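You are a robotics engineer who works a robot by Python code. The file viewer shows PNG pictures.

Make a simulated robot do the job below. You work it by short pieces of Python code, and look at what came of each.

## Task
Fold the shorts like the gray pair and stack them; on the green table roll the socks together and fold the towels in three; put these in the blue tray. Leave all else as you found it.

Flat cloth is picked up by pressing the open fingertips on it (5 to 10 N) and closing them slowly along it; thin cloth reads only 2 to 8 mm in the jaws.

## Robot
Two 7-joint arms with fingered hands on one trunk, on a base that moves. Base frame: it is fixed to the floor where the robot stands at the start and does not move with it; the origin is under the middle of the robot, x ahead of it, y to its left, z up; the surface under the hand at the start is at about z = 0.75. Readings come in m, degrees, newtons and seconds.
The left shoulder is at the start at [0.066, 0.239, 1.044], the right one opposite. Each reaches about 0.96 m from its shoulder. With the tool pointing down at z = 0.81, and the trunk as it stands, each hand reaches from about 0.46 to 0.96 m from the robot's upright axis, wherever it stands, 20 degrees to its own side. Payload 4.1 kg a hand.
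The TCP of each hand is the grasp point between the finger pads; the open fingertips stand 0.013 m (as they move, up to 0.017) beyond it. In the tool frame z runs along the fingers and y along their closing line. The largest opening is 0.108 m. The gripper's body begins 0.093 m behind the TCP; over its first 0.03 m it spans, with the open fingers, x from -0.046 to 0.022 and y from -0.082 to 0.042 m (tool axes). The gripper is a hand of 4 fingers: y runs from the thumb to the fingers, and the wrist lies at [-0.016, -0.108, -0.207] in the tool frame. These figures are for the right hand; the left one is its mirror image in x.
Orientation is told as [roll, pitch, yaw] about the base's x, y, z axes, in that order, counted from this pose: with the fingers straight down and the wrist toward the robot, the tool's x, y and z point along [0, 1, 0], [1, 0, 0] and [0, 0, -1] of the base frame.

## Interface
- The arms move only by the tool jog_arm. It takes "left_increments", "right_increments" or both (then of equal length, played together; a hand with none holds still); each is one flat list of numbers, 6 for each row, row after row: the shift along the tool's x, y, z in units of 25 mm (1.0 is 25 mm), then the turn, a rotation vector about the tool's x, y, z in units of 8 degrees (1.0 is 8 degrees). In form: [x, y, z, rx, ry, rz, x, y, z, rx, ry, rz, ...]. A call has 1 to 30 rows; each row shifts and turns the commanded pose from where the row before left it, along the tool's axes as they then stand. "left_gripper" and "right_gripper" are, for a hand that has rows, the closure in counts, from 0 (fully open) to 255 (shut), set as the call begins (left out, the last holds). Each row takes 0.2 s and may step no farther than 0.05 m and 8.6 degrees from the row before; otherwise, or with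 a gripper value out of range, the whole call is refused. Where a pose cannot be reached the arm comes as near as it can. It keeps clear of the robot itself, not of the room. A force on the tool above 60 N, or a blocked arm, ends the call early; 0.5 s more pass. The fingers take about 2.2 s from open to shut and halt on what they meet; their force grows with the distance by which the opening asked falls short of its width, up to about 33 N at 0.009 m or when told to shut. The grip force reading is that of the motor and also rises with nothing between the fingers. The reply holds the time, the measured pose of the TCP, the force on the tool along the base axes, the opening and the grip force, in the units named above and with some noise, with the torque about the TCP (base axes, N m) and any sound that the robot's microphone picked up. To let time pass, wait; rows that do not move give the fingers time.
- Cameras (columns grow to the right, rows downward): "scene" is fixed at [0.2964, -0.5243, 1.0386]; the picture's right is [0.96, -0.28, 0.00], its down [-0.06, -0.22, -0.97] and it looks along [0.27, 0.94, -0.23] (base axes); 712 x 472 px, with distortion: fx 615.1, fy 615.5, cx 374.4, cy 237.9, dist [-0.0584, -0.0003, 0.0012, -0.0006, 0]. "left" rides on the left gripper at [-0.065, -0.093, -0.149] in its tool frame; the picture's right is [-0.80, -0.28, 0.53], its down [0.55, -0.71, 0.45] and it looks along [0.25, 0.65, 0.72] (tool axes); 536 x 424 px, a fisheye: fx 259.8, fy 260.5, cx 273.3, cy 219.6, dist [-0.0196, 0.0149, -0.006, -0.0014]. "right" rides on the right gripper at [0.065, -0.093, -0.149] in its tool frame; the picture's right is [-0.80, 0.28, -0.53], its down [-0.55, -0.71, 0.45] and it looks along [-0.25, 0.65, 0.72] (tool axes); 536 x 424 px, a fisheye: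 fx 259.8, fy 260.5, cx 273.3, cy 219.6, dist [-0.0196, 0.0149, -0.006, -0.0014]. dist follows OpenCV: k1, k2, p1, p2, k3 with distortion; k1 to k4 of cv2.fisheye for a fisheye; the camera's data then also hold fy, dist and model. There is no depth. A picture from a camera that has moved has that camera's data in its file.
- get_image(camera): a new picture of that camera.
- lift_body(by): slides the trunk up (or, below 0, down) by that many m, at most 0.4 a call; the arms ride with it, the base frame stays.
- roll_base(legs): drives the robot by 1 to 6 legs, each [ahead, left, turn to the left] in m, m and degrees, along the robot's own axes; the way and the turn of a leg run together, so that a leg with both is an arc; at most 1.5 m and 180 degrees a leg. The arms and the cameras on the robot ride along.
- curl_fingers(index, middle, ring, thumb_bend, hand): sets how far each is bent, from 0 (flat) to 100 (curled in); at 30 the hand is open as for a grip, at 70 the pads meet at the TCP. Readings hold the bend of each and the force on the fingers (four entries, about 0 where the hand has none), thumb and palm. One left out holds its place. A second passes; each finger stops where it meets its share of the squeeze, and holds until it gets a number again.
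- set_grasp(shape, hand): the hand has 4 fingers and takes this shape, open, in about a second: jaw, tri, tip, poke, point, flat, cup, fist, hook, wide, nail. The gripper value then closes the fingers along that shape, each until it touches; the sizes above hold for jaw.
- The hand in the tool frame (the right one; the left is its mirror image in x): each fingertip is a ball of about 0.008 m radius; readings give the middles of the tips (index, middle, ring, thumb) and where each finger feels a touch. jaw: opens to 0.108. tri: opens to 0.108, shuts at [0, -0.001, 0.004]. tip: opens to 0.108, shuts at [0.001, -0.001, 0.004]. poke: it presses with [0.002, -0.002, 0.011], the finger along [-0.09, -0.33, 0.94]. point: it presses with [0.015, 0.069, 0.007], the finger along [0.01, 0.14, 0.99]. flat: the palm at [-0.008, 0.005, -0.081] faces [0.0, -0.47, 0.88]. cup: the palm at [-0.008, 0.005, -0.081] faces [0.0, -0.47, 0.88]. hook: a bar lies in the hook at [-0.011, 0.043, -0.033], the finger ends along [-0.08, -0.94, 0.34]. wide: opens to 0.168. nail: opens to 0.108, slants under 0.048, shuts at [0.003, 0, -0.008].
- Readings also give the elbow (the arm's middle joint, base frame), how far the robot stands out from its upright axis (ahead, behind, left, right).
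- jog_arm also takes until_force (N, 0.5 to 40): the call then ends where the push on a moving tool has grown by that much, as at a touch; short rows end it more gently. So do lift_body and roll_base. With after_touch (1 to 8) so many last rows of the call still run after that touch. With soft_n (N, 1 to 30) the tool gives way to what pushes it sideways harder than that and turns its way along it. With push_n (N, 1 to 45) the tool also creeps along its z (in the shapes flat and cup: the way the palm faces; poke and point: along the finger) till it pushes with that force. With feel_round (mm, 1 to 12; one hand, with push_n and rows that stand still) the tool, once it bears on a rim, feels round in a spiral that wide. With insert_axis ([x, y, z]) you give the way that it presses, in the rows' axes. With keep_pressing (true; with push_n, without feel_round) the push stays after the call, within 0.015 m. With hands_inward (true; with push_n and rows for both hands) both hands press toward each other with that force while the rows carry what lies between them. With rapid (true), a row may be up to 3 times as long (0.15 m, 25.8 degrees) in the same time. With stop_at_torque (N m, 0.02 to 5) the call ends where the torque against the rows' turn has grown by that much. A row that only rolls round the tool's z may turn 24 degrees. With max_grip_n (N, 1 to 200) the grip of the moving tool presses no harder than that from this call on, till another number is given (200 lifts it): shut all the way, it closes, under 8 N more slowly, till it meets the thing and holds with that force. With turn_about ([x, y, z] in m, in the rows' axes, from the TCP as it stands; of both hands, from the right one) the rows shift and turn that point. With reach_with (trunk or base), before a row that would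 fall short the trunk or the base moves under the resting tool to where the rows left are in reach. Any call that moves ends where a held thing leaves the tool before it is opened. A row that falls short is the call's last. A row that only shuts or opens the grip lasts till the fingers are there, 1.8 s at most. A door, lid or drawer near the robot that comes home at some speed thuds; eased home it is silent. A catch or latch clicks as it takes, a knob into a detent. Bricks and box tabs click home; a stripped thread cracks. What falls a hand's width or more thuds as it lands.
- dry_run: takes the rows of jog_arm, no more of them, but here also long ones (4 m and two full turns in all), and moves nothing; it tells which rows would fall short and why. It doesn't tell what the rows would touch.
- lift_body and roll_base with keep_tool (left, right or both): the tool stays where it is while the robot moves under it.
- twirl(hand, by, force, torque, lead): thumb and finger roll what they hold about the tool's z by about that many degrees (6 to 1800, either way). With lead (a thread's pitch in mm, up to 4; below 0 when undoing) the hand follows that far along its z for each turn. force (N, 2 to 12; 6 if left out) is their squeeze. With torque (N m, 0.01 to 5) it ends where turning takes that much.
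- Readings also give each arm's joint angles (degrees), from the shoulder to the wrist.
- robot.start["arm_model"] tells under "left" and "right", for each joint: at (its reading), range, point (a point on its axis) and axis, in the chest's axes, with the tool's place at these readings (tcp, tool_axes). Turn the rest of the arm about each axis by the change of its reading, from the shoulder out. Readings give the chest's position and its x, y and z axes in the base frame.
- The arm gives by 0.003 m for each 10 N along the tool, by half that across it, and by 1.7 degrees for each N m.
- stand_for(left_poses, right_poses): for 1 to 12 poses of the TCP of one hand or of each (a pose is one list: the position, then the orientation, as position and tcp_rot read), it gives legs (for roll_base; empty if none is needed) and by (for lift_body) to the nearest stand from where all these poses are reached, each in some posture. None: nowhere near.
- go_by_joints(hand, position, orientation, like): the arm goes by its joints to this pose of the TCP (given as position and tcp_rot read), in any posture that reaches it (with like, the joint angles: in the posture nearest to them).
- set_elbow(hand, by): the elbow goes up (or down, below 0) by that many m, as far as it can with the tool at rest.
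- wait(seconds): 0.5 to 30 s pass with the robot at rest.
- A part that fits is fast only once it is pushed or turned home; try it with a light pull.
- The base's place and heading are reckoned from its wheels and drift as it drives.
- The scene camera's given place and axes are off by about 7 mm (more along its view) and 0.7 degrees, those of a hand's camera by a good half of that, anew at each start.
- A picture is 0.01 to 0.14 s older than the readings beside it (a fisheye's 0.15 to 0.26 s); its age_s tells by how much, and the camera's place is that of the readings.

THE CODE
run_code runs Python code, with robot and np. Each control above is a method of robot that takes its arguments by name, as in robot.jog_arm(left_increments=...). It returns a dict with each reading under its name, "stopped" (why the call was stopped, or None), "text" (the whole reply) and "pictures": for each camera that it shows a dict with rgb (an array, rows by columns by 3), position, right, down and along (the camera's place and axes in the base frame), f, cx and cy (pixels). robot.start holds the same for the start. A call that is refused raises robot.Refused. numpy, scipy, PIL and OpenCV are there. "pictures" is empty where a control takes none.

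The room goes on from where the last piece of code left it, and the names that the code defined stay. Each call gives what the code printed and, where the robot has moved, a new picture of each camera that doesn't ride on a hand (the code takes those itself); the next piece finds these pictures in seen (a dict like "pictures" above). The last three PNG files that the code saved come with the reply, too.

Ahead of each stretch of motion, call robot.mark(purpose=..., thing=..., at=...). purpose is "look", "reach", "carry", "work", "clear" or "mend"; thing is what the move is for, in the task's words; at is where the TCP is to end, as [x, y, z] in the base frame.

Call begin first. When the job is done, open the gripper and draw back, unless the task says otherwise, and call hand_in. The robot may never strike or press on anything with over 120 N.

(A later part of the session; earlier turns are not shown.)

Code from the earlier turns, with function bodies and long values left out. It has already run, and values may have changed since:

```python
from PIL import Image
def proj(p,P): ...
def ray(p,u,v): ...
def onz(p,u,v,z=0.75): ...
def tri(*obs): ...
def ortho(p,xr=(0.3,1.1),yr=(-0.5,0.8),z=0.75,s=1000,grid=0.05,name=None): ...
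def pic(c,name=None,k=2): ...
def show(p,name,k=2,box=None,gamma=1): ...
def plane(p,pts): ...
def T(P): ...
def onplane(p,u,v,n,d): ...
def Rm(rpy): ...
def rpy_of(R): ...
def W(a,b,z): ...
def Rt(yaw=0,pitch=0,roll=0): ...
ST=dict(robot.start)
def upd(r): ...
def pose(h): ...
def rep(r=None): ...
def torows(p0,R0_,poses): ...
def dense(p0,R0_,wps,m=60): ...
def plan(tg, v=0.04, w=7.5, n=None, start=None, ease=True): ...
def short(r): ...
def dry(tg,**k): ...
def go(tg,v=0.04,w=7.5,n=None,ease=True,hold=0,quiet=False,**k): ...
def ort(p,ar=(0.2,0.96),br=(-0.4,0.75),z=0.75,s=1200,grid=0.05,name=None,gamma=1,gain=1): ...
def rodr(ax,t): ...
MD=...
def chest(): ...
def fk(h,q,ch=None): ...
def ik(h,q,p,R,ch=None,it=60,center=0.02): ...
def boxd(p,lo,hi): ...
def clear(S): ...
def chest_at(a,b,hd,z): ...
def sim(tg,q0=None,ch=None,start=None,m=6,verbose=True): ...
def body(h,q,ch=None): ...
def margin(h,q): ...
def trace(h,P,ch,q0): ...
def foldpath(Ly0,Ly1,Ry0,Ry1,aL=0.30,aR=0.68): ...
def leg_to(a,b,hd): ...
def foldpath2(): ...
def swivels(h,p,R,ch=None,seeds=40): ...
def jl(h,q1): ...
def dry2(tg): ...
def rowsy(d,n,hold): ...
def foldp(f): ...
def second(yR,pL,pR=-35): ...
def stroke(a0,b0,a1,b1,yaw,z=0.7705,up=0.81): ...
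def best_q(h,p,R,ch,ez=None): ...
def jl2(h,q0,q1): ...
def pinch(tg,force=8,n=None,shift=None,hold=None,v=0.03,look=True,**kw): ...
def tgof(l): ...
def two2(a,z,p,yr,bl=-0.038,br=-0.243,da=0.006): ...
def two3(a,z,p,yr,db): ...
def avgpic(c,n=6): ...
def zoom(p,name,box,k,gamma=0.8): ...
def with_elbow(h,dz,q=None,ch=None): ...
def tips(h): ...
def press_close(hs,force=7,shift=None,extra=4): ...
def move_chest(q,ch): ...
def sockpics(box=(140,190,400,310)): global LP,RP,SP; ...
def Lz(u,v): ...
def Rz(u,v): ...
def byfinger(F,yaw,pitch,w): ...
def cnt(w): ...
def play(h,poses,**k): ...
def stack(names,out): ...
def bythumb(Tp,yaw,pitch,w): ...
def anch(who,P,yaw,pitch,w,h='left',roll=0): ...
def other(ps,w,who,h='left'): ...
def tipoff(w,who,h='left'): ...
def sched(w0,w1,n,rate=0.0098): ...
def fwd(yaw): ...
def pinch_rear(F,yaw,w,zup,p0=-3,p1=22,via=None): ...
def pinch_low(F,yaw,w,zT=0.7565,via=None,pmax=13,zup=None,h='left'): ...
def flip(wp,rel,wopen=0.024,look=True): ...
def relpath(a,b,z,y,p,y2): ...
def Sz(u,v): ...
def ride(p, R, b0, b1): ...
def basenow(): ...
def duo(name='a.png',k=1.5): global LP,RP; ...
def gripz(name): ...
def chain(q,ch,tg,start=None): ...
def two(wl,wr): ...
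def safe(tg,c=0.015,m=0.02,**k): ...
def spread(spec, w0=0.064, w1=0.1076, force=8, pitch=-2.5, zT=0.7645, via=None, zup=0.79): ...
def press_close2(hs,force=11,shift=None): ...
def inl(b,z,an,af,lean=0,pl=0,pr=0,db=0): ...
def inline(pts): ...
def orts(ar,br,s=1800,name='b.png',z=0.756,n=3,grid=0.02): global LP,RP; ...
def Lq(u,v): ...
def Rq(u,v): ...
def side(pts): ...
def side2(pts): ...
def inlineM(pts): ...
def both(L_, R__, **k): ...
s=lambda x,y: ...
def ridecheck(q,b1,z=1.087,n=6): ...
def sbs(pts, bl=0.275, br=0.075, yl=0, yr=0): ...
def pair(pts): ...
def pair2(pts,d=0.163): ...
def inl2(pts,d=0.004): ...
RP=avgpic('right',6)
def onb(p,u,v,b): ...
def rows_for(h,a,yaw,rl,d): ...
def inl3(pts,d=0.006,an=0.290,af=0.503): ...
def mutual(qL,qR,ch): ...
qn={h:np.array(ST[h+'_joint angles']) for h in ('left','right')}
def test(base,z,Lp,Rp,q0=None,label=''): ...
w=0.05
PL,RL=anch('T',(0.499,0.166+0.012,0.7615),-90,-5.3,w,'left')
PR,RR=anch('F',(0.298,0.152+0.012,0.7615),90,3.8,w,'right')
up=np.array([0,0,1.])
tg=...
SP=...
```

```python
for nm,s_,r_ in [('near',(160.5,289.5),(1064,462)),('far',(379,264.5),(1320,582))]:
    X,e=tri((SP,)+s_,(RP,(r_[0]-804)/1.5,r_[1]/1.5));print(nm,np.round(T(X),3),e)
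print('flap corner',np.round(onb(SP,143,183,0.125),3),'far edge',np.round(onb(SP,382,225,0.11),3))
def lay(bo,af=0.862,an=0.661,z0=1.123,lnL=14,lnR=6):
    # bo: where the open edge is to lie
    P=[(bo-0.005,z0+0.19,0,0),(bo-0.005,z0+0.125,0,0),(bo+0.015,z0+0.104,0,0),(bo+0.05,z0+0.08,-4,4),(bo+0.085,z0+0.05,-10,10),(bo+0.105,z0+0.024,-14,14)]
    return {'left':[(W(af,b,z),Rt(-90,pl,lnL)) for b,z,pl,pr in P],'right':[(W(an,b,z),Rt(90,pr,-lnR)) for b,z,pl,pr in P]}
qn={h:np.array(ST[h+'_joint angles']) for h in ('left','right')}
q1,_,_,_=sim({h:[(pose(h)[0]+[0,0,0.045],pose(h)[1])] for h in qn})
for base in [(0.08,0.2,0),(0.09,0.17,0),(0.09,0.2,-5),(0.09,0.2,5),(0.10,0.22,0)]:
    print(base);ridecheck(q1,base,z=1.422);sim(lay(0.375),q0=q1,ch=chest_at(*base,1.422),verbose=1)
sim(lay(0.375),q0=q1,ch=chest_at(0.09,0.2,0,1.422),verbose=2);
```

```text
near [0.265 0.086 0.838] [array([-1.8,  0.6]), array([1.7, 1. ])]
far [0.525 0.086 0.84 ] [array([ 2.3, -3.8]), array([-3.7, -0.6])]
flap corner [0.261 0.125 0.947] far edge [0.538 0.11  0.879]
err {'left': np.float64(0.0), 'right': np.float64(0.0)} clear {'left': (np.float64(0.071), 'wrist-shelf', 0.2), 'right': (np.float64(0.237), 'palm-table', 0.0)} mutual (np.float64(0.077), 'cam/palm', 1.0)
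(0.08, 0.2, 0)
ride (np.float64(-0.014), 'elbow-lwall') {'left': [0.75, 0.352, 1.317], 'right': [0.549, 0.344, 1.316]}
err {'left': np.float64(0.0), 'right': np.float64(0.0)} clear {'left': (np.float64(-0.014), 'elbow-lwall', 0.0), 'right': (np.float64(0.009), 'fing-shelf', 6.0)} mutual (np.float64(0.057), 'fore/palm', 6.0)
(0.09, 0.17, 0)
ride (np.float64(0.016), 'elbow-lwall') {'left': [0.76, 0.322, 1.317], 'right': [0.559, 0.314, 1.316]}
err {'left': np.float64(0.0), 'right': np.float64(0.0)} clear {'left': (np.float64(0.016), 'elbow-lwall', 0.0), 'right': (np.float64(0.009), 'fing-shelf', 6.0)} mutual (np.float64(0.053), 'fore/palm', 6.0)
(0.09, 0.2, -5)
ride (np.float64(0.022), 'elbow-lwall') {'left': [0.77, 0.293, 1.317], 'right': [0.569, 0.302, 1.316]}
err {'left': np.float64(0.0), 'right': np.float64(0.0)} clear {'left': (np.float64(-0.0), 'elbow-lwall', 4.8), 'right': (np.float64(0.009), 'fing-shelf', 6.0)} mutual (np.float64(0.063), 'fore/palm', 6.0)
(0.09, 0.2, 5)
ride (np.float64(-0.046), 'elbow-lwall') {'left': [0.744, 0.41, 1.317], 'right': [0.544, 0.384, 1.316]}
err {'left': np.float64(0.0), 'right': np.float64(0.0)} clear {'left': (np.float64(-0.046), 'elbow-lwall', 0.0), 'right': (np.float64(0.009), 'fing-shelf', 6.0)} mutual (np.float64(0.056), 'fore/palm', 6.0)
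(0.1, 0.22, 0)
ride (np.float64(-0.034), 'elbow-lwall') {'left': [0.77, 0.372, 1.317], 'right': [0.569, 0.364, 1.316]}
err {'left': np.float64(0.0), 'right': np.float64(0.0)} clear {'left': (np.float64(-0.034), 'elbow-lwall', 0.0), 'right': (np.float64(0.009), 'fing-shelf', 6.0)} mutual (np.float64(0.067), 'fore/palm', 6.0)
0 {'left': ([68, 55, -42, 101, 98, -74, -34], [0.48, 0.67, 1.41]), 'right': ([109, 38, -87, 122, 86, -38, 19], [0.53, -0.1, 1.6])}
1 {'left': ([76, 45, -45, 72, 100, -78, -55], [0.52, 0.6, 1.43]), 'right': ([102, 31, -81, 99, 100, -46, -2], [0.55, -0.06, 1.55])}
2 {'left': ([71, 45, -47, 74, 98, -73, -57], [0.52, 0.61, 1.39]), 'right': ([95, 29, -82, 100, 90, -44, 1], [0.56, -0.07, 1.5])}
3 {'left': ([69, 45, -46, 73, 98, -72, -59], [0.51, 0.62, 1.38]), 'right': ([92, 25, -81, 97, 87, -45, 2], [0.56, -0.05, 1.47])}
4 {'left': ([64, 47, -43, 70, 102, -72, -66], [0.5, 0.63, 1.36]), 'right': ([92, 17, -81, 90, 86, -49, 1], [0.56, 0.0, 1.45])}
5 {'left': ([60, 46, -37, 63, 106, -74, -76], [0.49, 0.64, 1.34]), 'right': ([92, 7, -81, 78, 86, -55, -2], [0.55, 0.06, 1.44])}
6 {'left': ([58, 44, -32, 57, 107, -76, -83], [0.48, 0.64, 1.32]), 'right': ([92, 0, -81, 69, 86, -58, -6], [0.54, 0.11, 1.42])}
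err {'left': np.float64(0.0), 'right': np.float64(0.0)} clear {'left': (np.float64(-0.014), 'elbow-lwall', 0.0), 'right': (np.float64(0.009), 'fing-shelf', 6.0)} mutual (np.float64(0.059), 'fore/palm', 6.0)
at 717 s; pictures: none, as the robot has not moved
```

```python
chU=chest_at(*basenow(),1.422)
qU={h:qn[h] for h in qn}
ext={'left':[(W(0.50,0.13,1.30),Rt(-90,0,13)),(W(0.575,0.16,1.315),Rt(-90,0,14))],'right':[(W(0.299,0.13,1.30),Rt(90,0,-7)),(W(0.374,0.168,1.315),Rt(90,0,-6))]}
q2,_,_,_=sim(ext,q0=qU,ch=chU,verbose=2)
for base in [(0.09,0.15,0),(0.09,0.13,0),(0.09,0.15,3),(0.09,0.16,-2.3),(0.10,0.14,0)]:
    print(base);ridecheck(q2,base,z=1.422);q3=sim(lay(0.37),q0=q2,ch=chest_at(*base,1.422),verbose=1)[0];print('   ',{h:np.round(q3[h]).astype(int).tolist() for h in q3})
```

```text
0 {'left': ([63, 53, -42, 103, 93, -72, -34], [0.22, 0.44, 1.38]), 'right': ([108, 37, -95, 124, 75, -32, 26], [0.24, -0.32, 1.59])}
1 {'left': ([66, 55, -42, 99, 97, -73, -37], [0.22, 0.45, 1.4]), 'right': ([108, 35, -88, 118, 87, -37, 17], [0.25, -0.31, 1.59])}
2 {'left': ([73, 50, -43, 79, 100, -77, -51], [0.24, 0.41, 1.42]), 'right': ([104, 27, -80, 97, 100, -46, -2], [0.26, -0.27, 1.55])}
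err {'left': np.float64(0.0), 'right': np.float64(0.0)} clear {'left': (np.float64(0.18), 'fing-shelf', 0.0), 'right': (np.float64(0.281), 'fing-shelf', 2.0)} mutual (np.float64(0.066), 'cam/palm', 2.0)
(0.09, 0.15, 0)
ride (np.float64(0.061), 'fing-bwall') {'left': [0.844, 0.351, 1.315], 'right': [0.643, 0.351, 1.315]}
err {'left': np.float64(0.0), 'right': np.float64(0.0)} clear {'left': (np.float64(0.018), 'thumb-shelf', 6.0), 'right': (np.float64(0.009), 'fing-shelf', 6.0)} mutual (np.float64(0.05), 'fore/palm', 6.0)
    {'left': [59, 45, -31, 48, 108, -81, -89], 'right': [94, -9, -78, 54, 88, -60, -12]}
(0.09, 0.13, 0)
ride (np.float64(0.061), 'fing-bwall') {'left': [0.844, 0.331, 1.315], 'right': [0.643, 0.331, 1.315]}
err {'left': np.float64(0.0), 'right': np.float64(0.0)} clear {'left': (np.float64(0.018), 'thumb-shelf', 6.0), 'right': (np.float64(0.009), 'fing-shelf', 6.0)} mutual (np.float64(0.045), 'fore/palm', 6.0)
    {'left': [61, 45, -30, 43, 108, -83, -92], 'right': [95, -14, -77, 45, 90, -60, -16]}
(0.09, 0.15, 3)
ride (np.float64(0.047), 'elbow-lwall') {'left': [0.832, 0.39, 1.315], 'right': [0.632, 0.38, 1.315]}
err {'left': np.float64(0.0), 'right': np.float64(0.0)} clear {'left': (np.float64(0.018), 'thumb-shelf', 6.0), 'right': (np.float64(0.009), 'fing-shelf', 6.0)} mutual (np.float64(0.049), 'fore/palm', 6.0)
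    {'left': [64, 40, -32, 41, 107, -82, -92], 'right': [92, -4, -79, 60, 87, -59, -7]}
(0.09, 0.16, -2.3)
ride (np.float64(0.052), 'wrist-bwall') {'left': [0.851, 0.331, 1.315], 'right': [0.651, 0.339, 1.315]}
err {'left': np.float64(0.0), 'right': np.float64(0.0)} clear {'left': (np.float64(0.018), 'thumb-shelf', 6.0), 'right': (np.float64(0.009), 'fing-shelf', 6.0)} mutual (np.float64(0.053), 'fore/palm', 6.0)
    {'left': [56, 49, -30, 55, 109, -79, -86], 'right': [94, -11, -78, 53, 89, -60, -13]}
(0.1, 0.14, 0)
ride (np.float64(0.051), 'fing-bwall') {'left': [0.854, 0.341, 1.315], 'right': [0.653, 0.341, 1.315]}
err {'left': np.float64(0.0), 'right': np.float64(0.0)} clear {'left': (np.float64(0.018), 'thumb-shelf', 6.0), 'right': (np.float64(0.009), 'fing-shelf', 6.0)} mutual (np.float64(0.05), 'fore/palm', 6.0)
    {'left': [57, 47, -31, 52, 109, -81, -88], 'right': [94, -10, -79, 54, 88, -59, -10]}
at 717 s; pictures: none, as the robot has not moved
```

```python
robot.mark(purpose='carry',thing='orange towel',at=W(0.76,0.475,1.147).tolist())
r=robot.lift_body(by=0.335);upd(r);print(r['stopped'],ST['chest position'])
ext={'left':[(W(0.51,0.135,1.30),Rt(-90,0,13)),(W(0.565,0.16,1.315),Rt(-90,0,14))],'right':[(W(0.309,0.138,1.30),Rt(90,0,-7)),(W(0.364,0.168,1.315),Rt(90,0,-6))]}
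if not r['stopped'] and safe(ext):
    go(ext,v=0.025,quiet=True)
    q={h:np.array(ST[h+'_joint angles']) for h in ('left','right')}
    if ridecheck(q,(0.09,0.15,0),z=ST['chest position'][2])>0.025:
        r=robot.roll_base(legs=[leg_to(0.09,0.15,0)]);upd(r)
    rep();print(basenow())
    duo('a.png')
```

```text
None [-0.1786, -0.0305, 1.422]
err {'left': np.float64(0.0), 'right': np.float64(0.0)} clear {'left': (np.float64(0.175), 'fing-shelf', 0.0), 'right': (np.float64(0.288), 'fing-shelf', 2.0)} mutual (np.float64(0.066), 'cam/palm', 2.0)
ride (np.float64(0.059), 'elbow-lwall') {'left': [0.825, 0.341, 1.323], 'right': [0.624, 0.34, 1.321]}
t 727.3 stopped None
  left T [0.838  0.3559 1.3159] rpy [ 14.2   0.1 -87.3] F [-0.3, -0.8, 0.1] w 0.0152 ff 32.8 elb [0.5  0.61 1.41] q [70.7, 51.1, -40.4, 85.3, 97.4, -77.8, -46.5]
  right T [0.6364 0.3544 1.3155] rpy [-6.2  0.  92.9] F [0.6, -0.7, 1.5] w 0.0 ff 33.0 elb [ 0.54 -0.08  1.6 ] q [110.6, 29.9, -87.9, 103.1, 103.5, -37.4, 0.6]
  base [0.0663, 0.1668, 9.4] chest [0.0744, 0.1736, 1.4227]
(np.float64(0.09211531648133714), np.float64(0.15405420627020575), 0.20000000000000107)
at 727 s; pictures: scene, a.png
```

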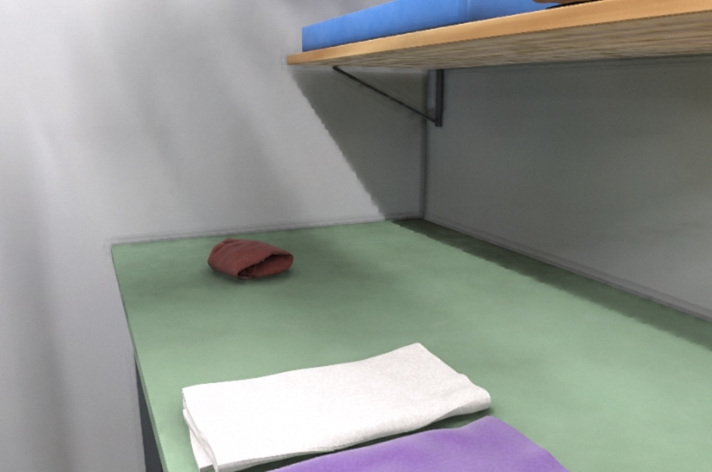

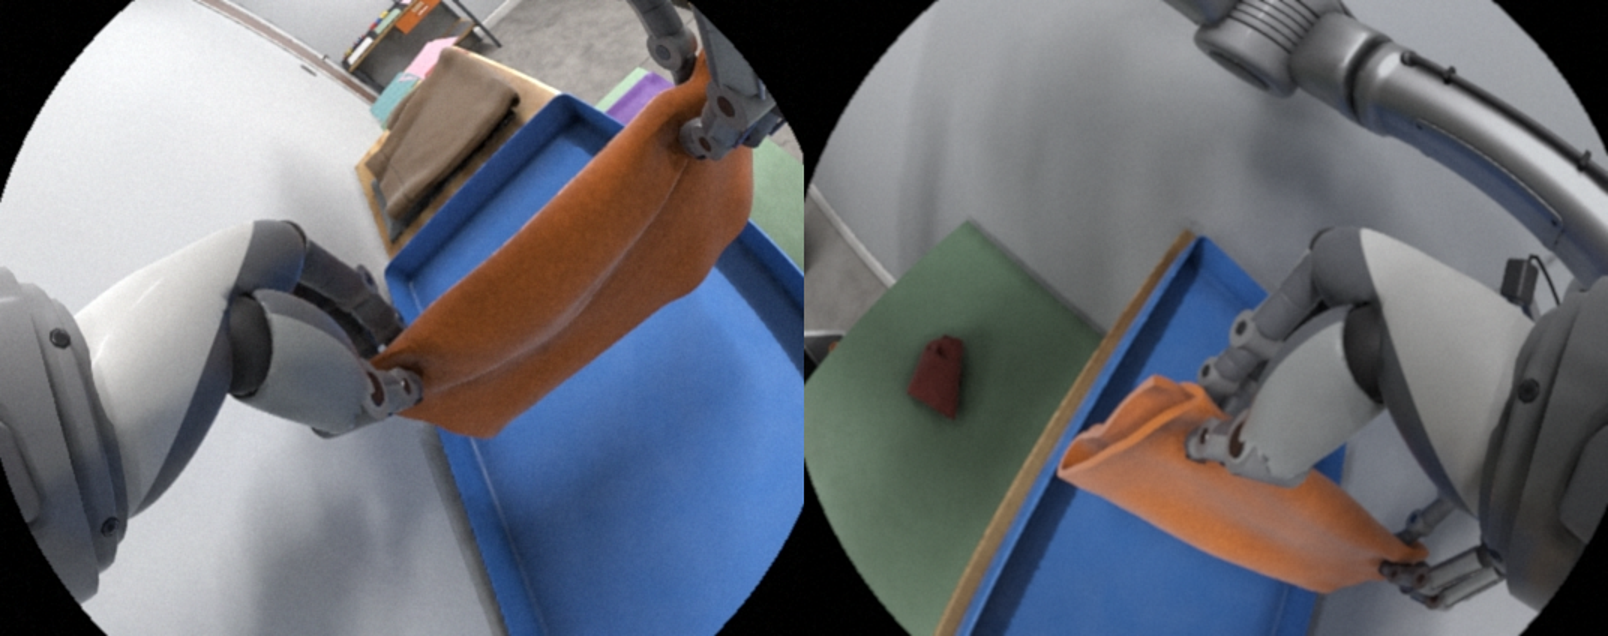

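```python
LP=avgpic('left',4);RP=avgpic('right',4);LT,RT_=LP,RP
print(np.round(T(np.array(LP['position'])),3),np.round(T(np.array(RP['position'])),3))
for z,nm in ((1.17,'a.png'),(1.123,'b.png')):
    I1=ort(LP,(0.56,0.98),(0.03,0.73),z=z,s=1700,grid=0.02,gamma=0.7);I2=ort(RP,(0.56,0.98),(0.03,0.73),z=z,s=1700,grid=0.02,gamma=0.7)
    Image.fromarray(np.vstack([np.array(I1),np.array(I2)])).save(nm)
```

```text
[0.732 0.443 1.445] [0.558 0.257 1.457]
at 727 s; pictures: a.png, b.png
```

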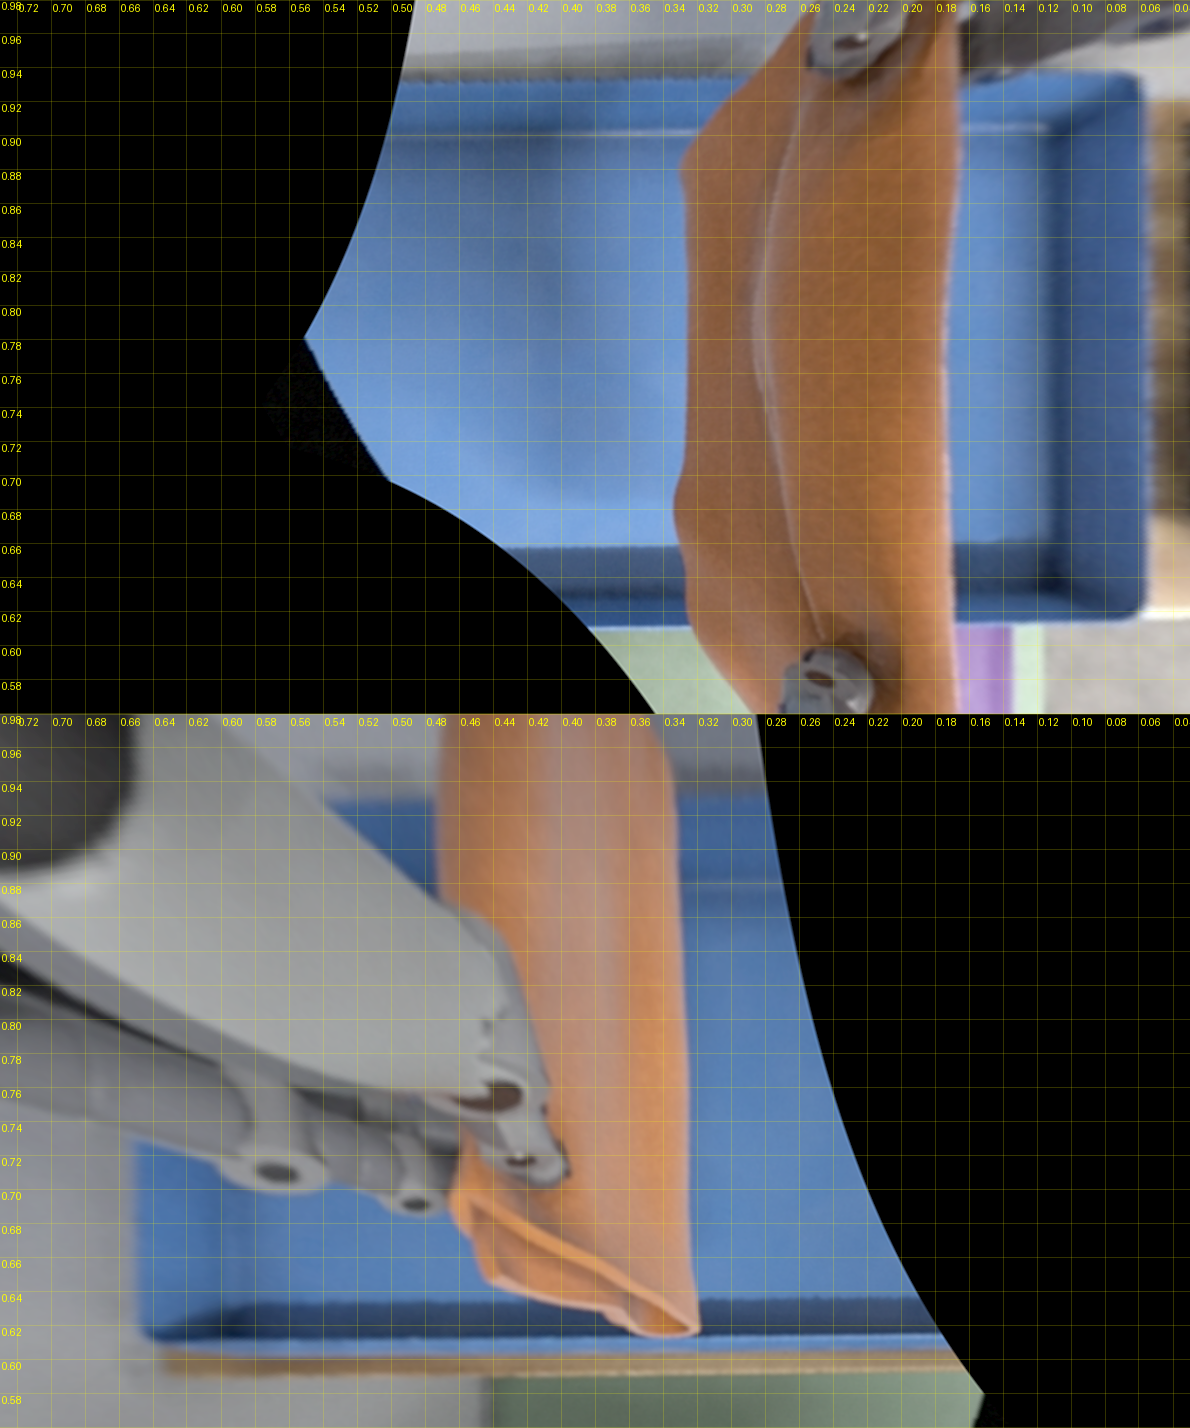

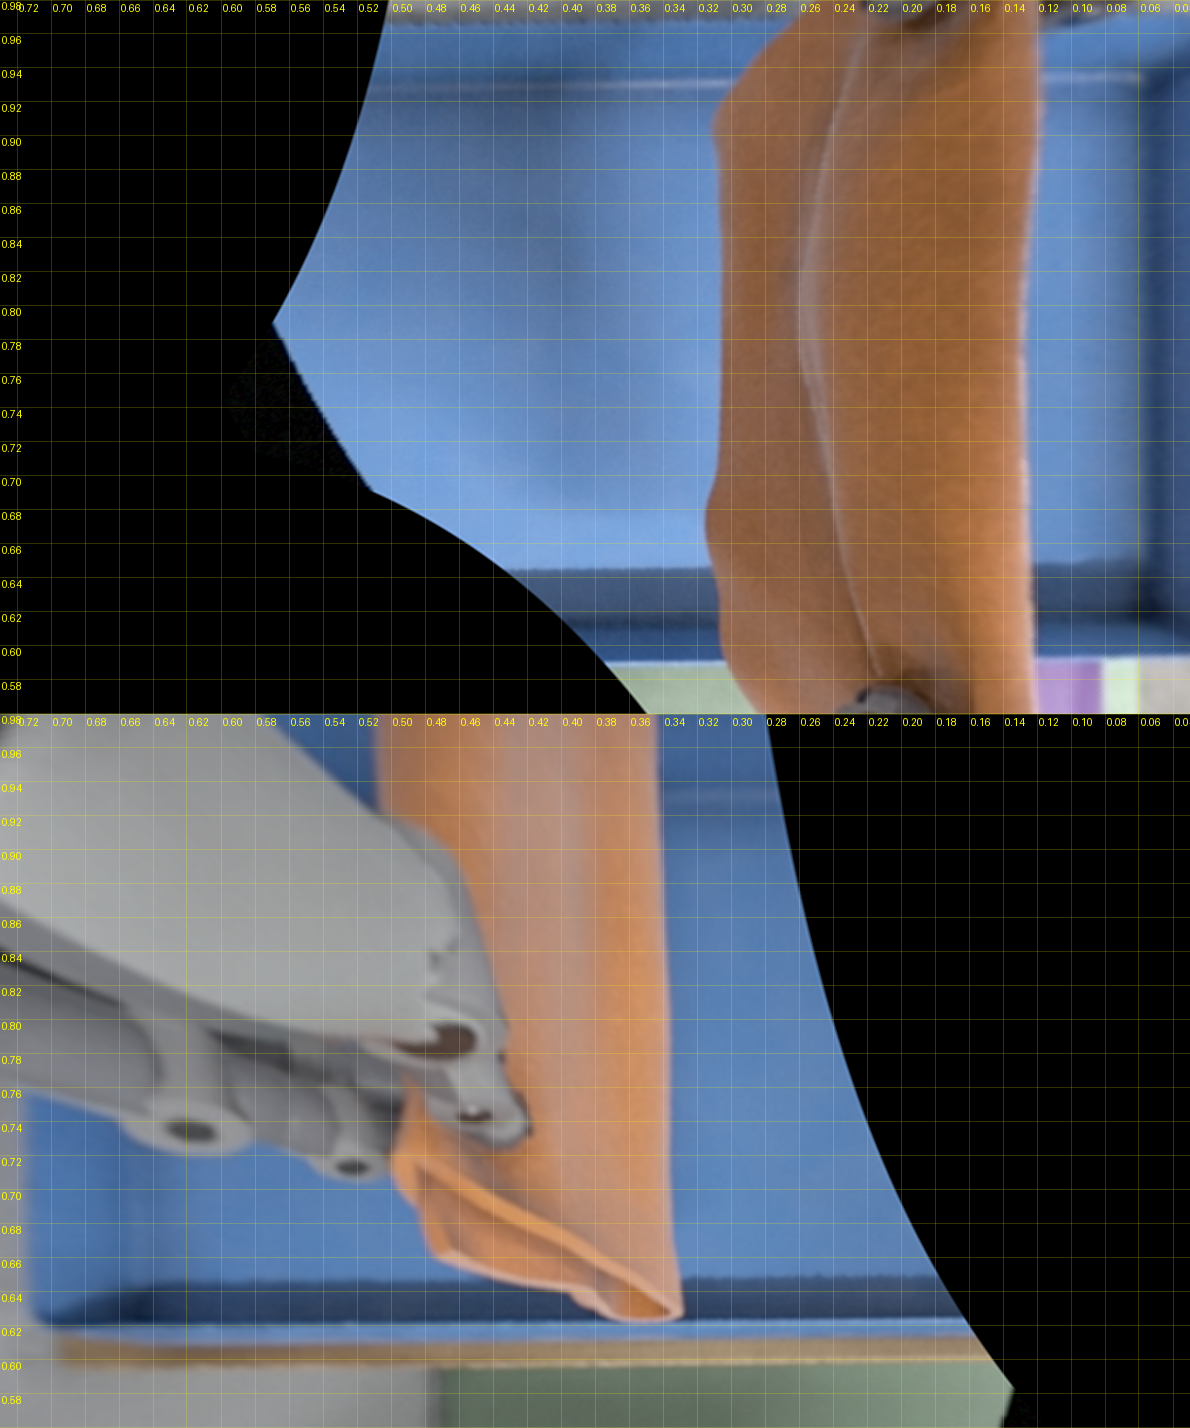

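```python
print('table corner',np.round(T(onz(RP,(971-804)/1.5,220/1.5,0.752)),3),'shelf corner',np.round(T(onz(RP,(1189-804)/1.5,230/1.5,1.118)),3),'wall/table',np.round(T(onz(RP,(1100-804)/1.5,335/1.5,0.752)),3))
print('socks',[np.round(T(onz(RP,(u-804)/1.5,v/1.5,0.765)),3).tolist() for u,v in [(908,393),(954,418),(963,345),(935,338)]])
def clear(S,WB=0.705):
    best=(9,'')
    for p,r,nm in S:
        t=T(p);fing=nm in('fing','thumb')
        L_=[(9 if fing and t[2]>1.12 else boxd(t,[0.598,-0.35,1.097],[0.95,0.75,1.122]),'shelf'),(WB-t[1],'lwall'),(0.937-t[0],'bwall'),(boxd(t,[0.237,-0.355,0.7],[0.94,0.73,0.75]) if not fing else 9,'table'),
            (boxd(t,[0.610,0.058,1.12],[0.616,0.65,1.172]),'rimF'),(boxd(t,[0.610,0.056,1.12],[0.935,0.062,1.172]),'rimR'),(boxd(t,[0.610,0.644,1.12],[0.935,0.65,1.172]),'rimL')]
        for d,w_ in L_:
            if d-r<best[0]:best=(round(float(d-r),3),nm+'-'+w_)
    return best
def lay(bo,af=0.864,an=0.663,z0=1.123,lnL=12,lnR=4,tl=10,tr=16,first=True):
    P=([(bo+0.016,z0+0.15,0)] if first else [])+[(bo+0.028,z0+0.10,0),(bo+0.057,z0+0.086,0.2),(bo+0.080,z0+0.068,0.5),(bo+0.096,z0+0.046,0.8),(bo+0.106,z0+0.027,1)]
    return {'left':[(W(af,b,z),Rt(-90,-tl*k,lnL)) for b,z,k in P],'right':[(W(an,b,z),Rt(90,tr*k,-lnR)) for b,z,k in P]}
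sim(lay(0.357),verbose=2);print(clear(body('left',np.array(ST['left_joint angles']))))
```

```text
table corner [0.241 0.71  0.752] shelf corner [0.603 0.702 1.118] wall/table [0.627 0.708 0.752]
socks [[0.405, 0.354, 0.765], [0.496, 0.375, 0.765], [0.427, 0.49, 0.765], [0.379, 0.463, 0.765]]
0 {'left': ([71, 51, -41, 85, 98, -78, -47], [0.5, 0.61, 1.41]), 'right': ([110, 30, -87, 103, 103, -38, 1], [0.55, -0.08, 1.59])}
1 {'left': ([71, 47, -43, 72, 101, -79, -59], [0.52, 0.59, 1.4]), 'right': ([102, 24, -84, 95, 99, -42, 0], [0.57, -0.06, 1.53])}
2 {'left': ([67, 47, -44, 72, 100, -76, -62], [0.51, 0.59, 1.38]), 'right': ([96, 21, -84, 93, 91, -42, 2], [0.57, -0.05, 1.49])}
3 {'left': ([65, 48, -42, 69, 102, -76, -67], [0.5, 0.6, 1.37]), 'right': ([95, 14, -82, 86, 90, -47, 1], [0.57, -0.01, 1.47])}
4 {'left': ([63, 48, -40, 65, 104, -77, -72], [0.5, 0.61, 1.36]), 'right': ([95, 7, -81, 77, 90, -53, -2], [0.56, 0.03, 1.45])}
5 {'left': ([61, 47, -37, 61, 106, -78, -77], [0.49, 0.61, 1.35]), 'right': ([95, 0, -80, 68, 90, -58, -5], [0.55, 0.07, 1.43])}
6 {'left': ([59, 46, -34, 57, 106, -79, -81], [0.49, 0.6, 1.34]), 'right': ([94, -5, -80, 61, 90, -61, -8], [0.53, 0.1, 1.42])}
err {'left': np.float64(0.0), 'right': np.float64(0.0)} clear {'left': (0.027, 'elbow-lwall', 0.0), 'right': (0.031, 'fing-rimF', 5.0)} mutual (np.float64(0.057), 'fore/palm', 6.0)
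(0.027, 'elbow-lwall')
at 727 s; pictures: none, as the robot has not moved
```

```python
go(lay(0.357),v=0.018,until_force=15)
duo('a.png'); orts((0.58,0.96),(0.25,0.62),s=1900,z=1.13)
```

```text
t 737.2 stopped None
  left T [0.8635 0.4632 1.1509] rpy [ 12.2  -9.9 -90. ] F [-0.1, -1.3, 0.1] w 0.0152 ff 33.4 elb [0.49 0.61 1.34] q [58.7, 46.8, -34.6, 59.2, 106.0, -78.0, -80.1]
  right T [0.6628 0.463  1.1503] rpy [-4.1 15.9 90.1] F [1.5, -2.3, 1.0] w 0.0 ff 32.8 elb [0.52 0.11 1.47] q [101.7, -3.5, -90.5, 62.6, 102.6, -52.3, -8.1]
  base [0.0662, 0.1668, 9.4] chest [0.0735, 0.1746, 1.4226]
at 737 s; pictures: scene, a.png, b.png
```

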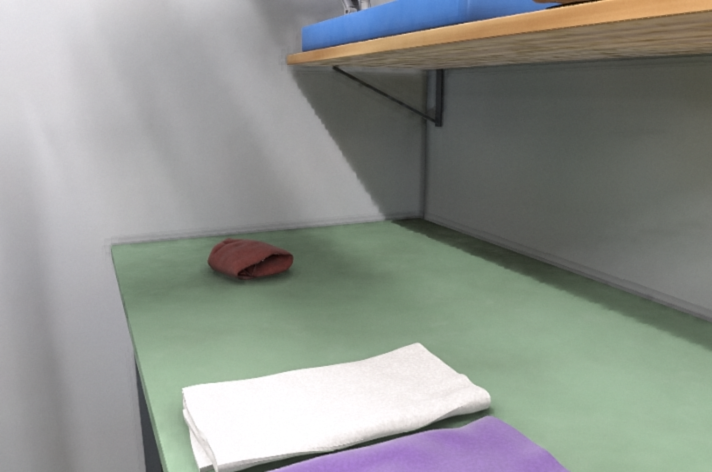

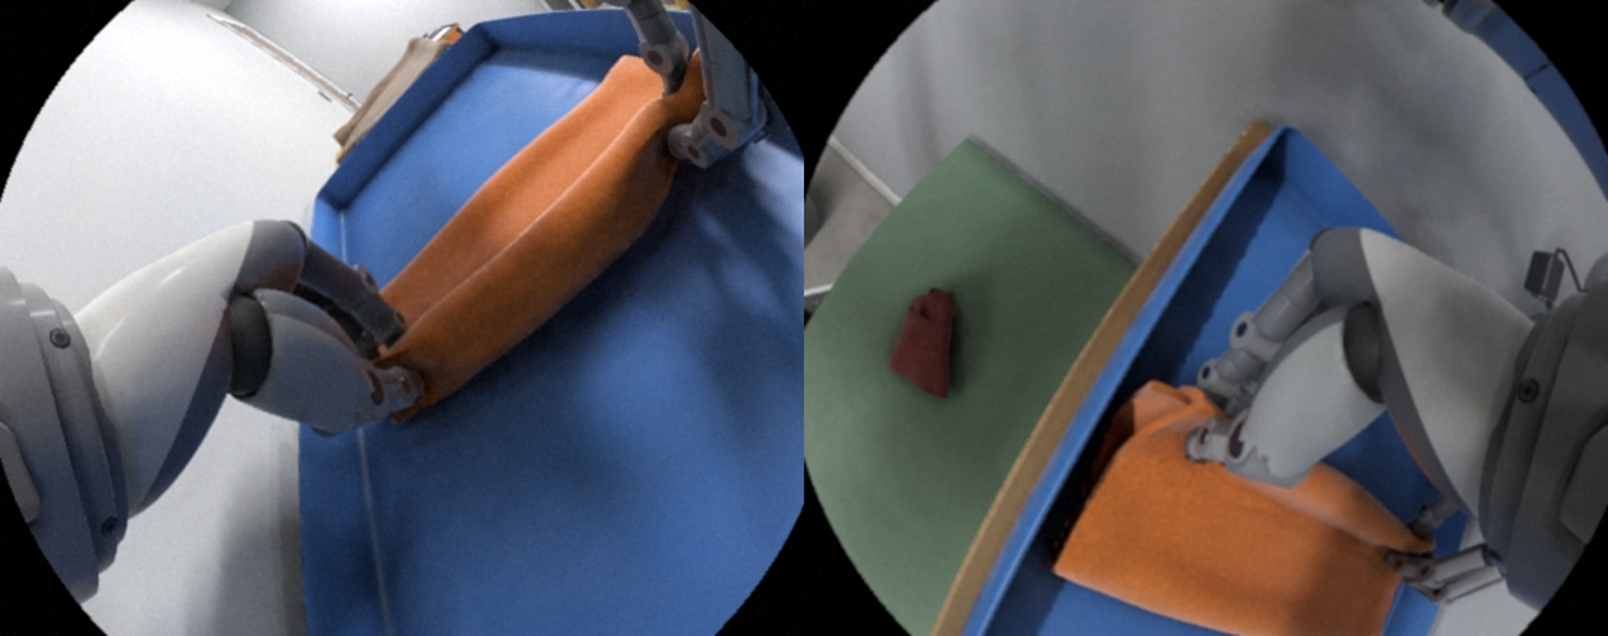

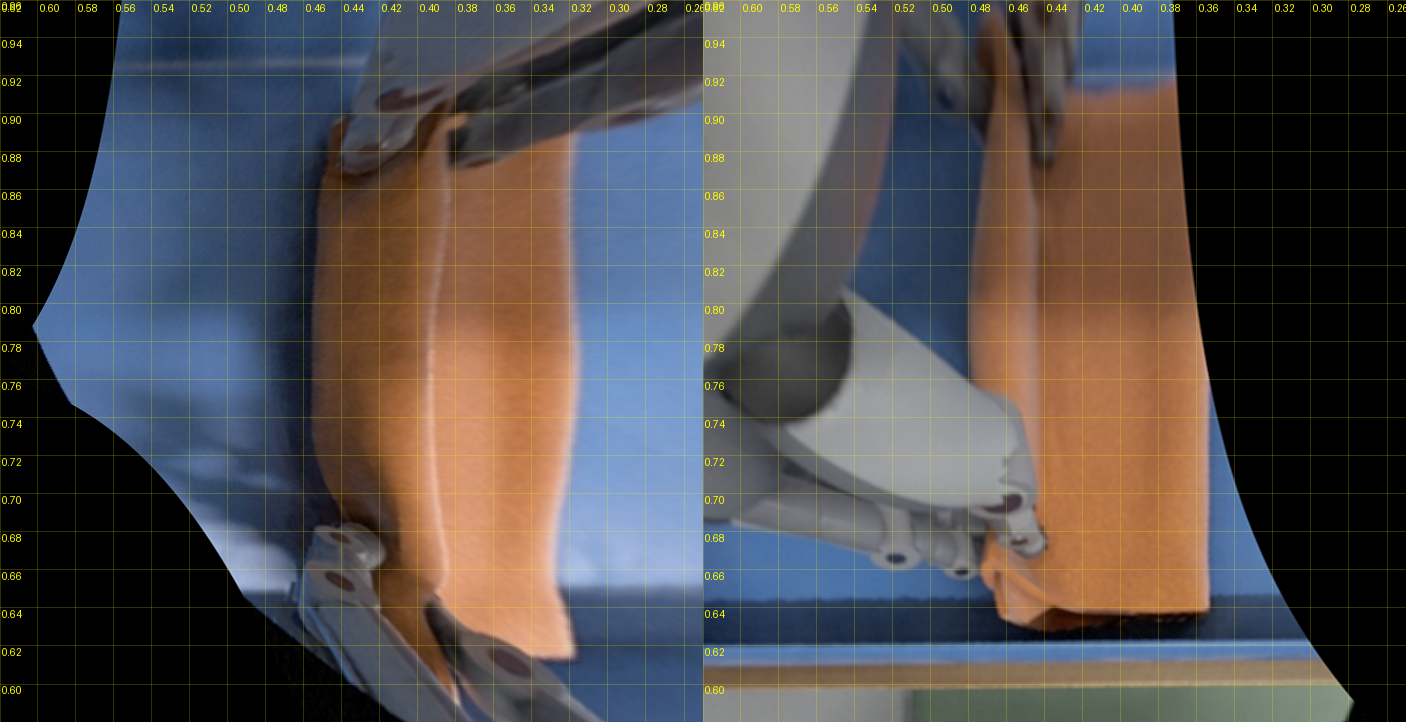

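```python
go({'left':[(W(0.864,0.482,1.143),Rt(-90,-9,10))],'right':[(W(0.663,0.478,1.143),Rt(90,18,-3))]},v=0.01,quiet=True)
robot.mark(purpose='clear',thing='orange towel',at=W(0.76,0.49,1.23).tolist())
bs=[(0.484,1.143,1),(0.489,1.142,0.9),(0.495,1.141,0.7),(0.501,1.141,0.5),(0.506,1.144,0.3),(0.507,1.16,0.1),(0.50,1.19,0),(0.485,1.225,0)]
L_=[(W(0.864,b,z),Rt(-90,-9*k,10)) for b,z,k in bs];R__=[(W(0.663,b-0.004,z),Rt(90,10+8*k,-3)) for b,z,k in bs]
if safe({'left':L_,'right':R__}):
    r=robot.jog_arm(left_increments=torows(*pose('left'),L_),right_increments=torows(*pose('right'),R__),left_gripper=cnt(0.032),right_gripper=cnt(0.026));upd(r);rep()
    duo('a.png'); orts((0.58,0.96),(0.25,0.62),s=1900,z=1.133)
```

```text
err {'left': np.float64(0.0), 'right': np.float64(0.0)} clear {'left': (0.022, 'wrist-lwall', 1.8), 'right': (0.029, 'fing-rimF', 0.0)} mutual (np.float64(0.039), 'fore/wrist', 1.8)
t 742.1 stopped None
  left T [0.8631 0.4833 1.2249] rpy [ 10.1  -0.1 -89.8] F [-1.3, 0.1, -1.1] w 0.0328 ff 0.0 elb [0.5  0.61 1.39] q [66.8, 50.4, -39.5, 61.7, 102.6, -84.3, -72.3]
  right T [0.6619 0.4796 1.2255] rpy [-3.   9.9 89.9] F [1.6, -1.2, -1.7] w 0.0265 ff 0.0 elb [0.53 0.09 1.5 ] q [105.3, 0.2, -84.2, 64.8, 105.2, -52.8, -7.9]
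  base [0.0662, 0.1668, 9.4] chest [0.0735, 0.1739, 1.4233]
at 742 s; pictures: scene, a.png, b.png
```

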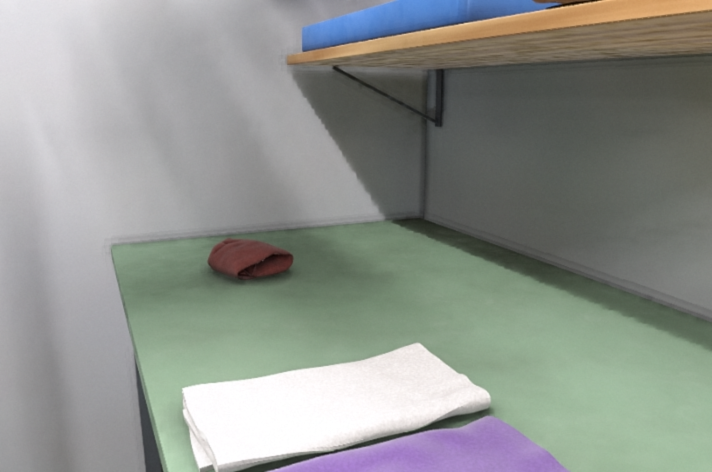

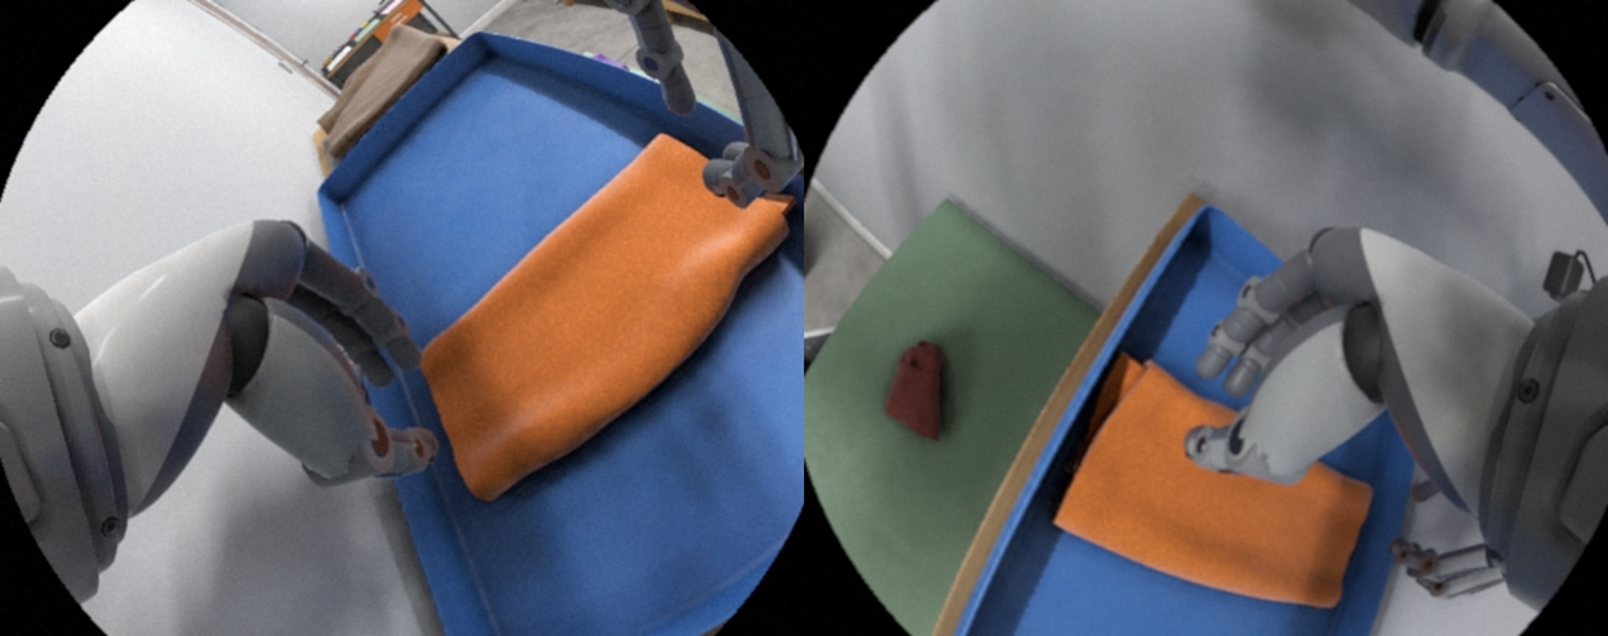

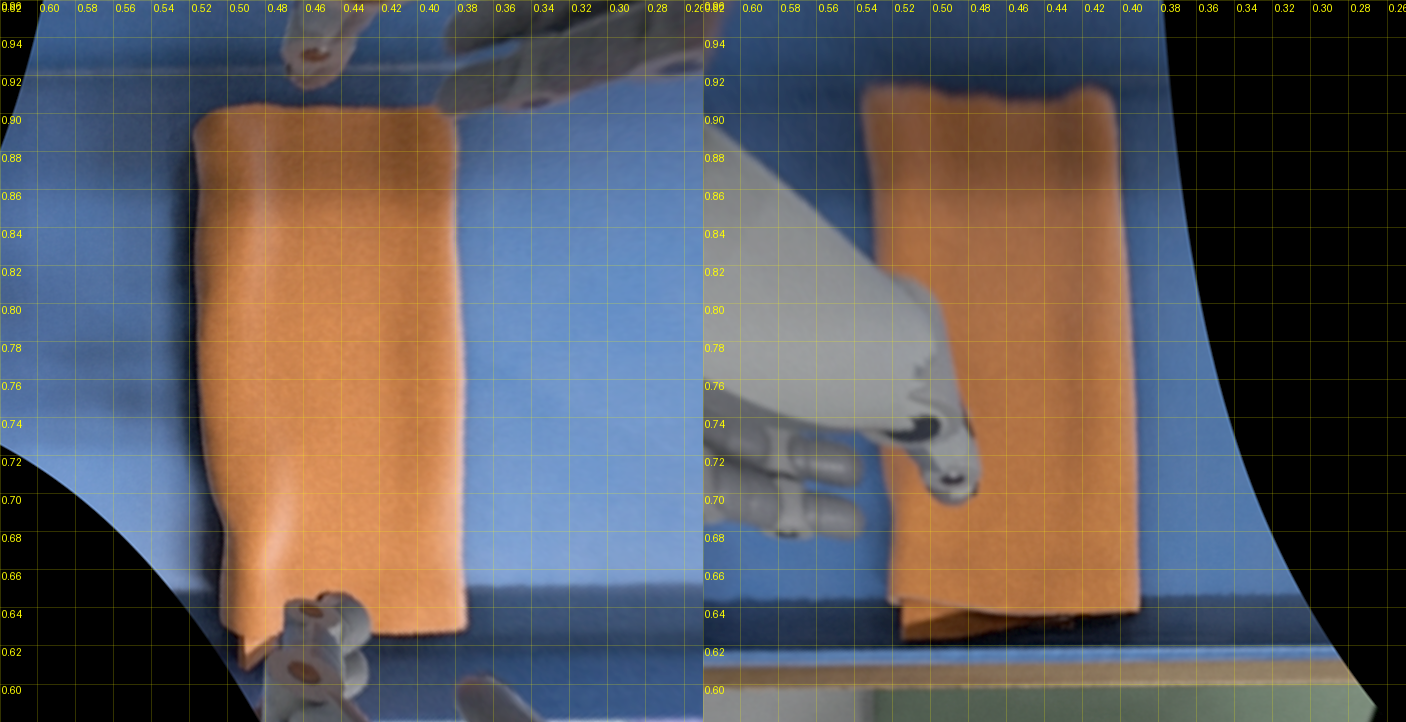

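```python
RP=avgpic('right',8);zoom(RP,'a.png',(150,220,270,370),8,gamma=0.55)
LP=avgpic('left',8);zoom(LP,'b.png',(260,70,536,350),4,gamma=0.7)
```

```text
at 742 s; pictures: a.png, b.png
```

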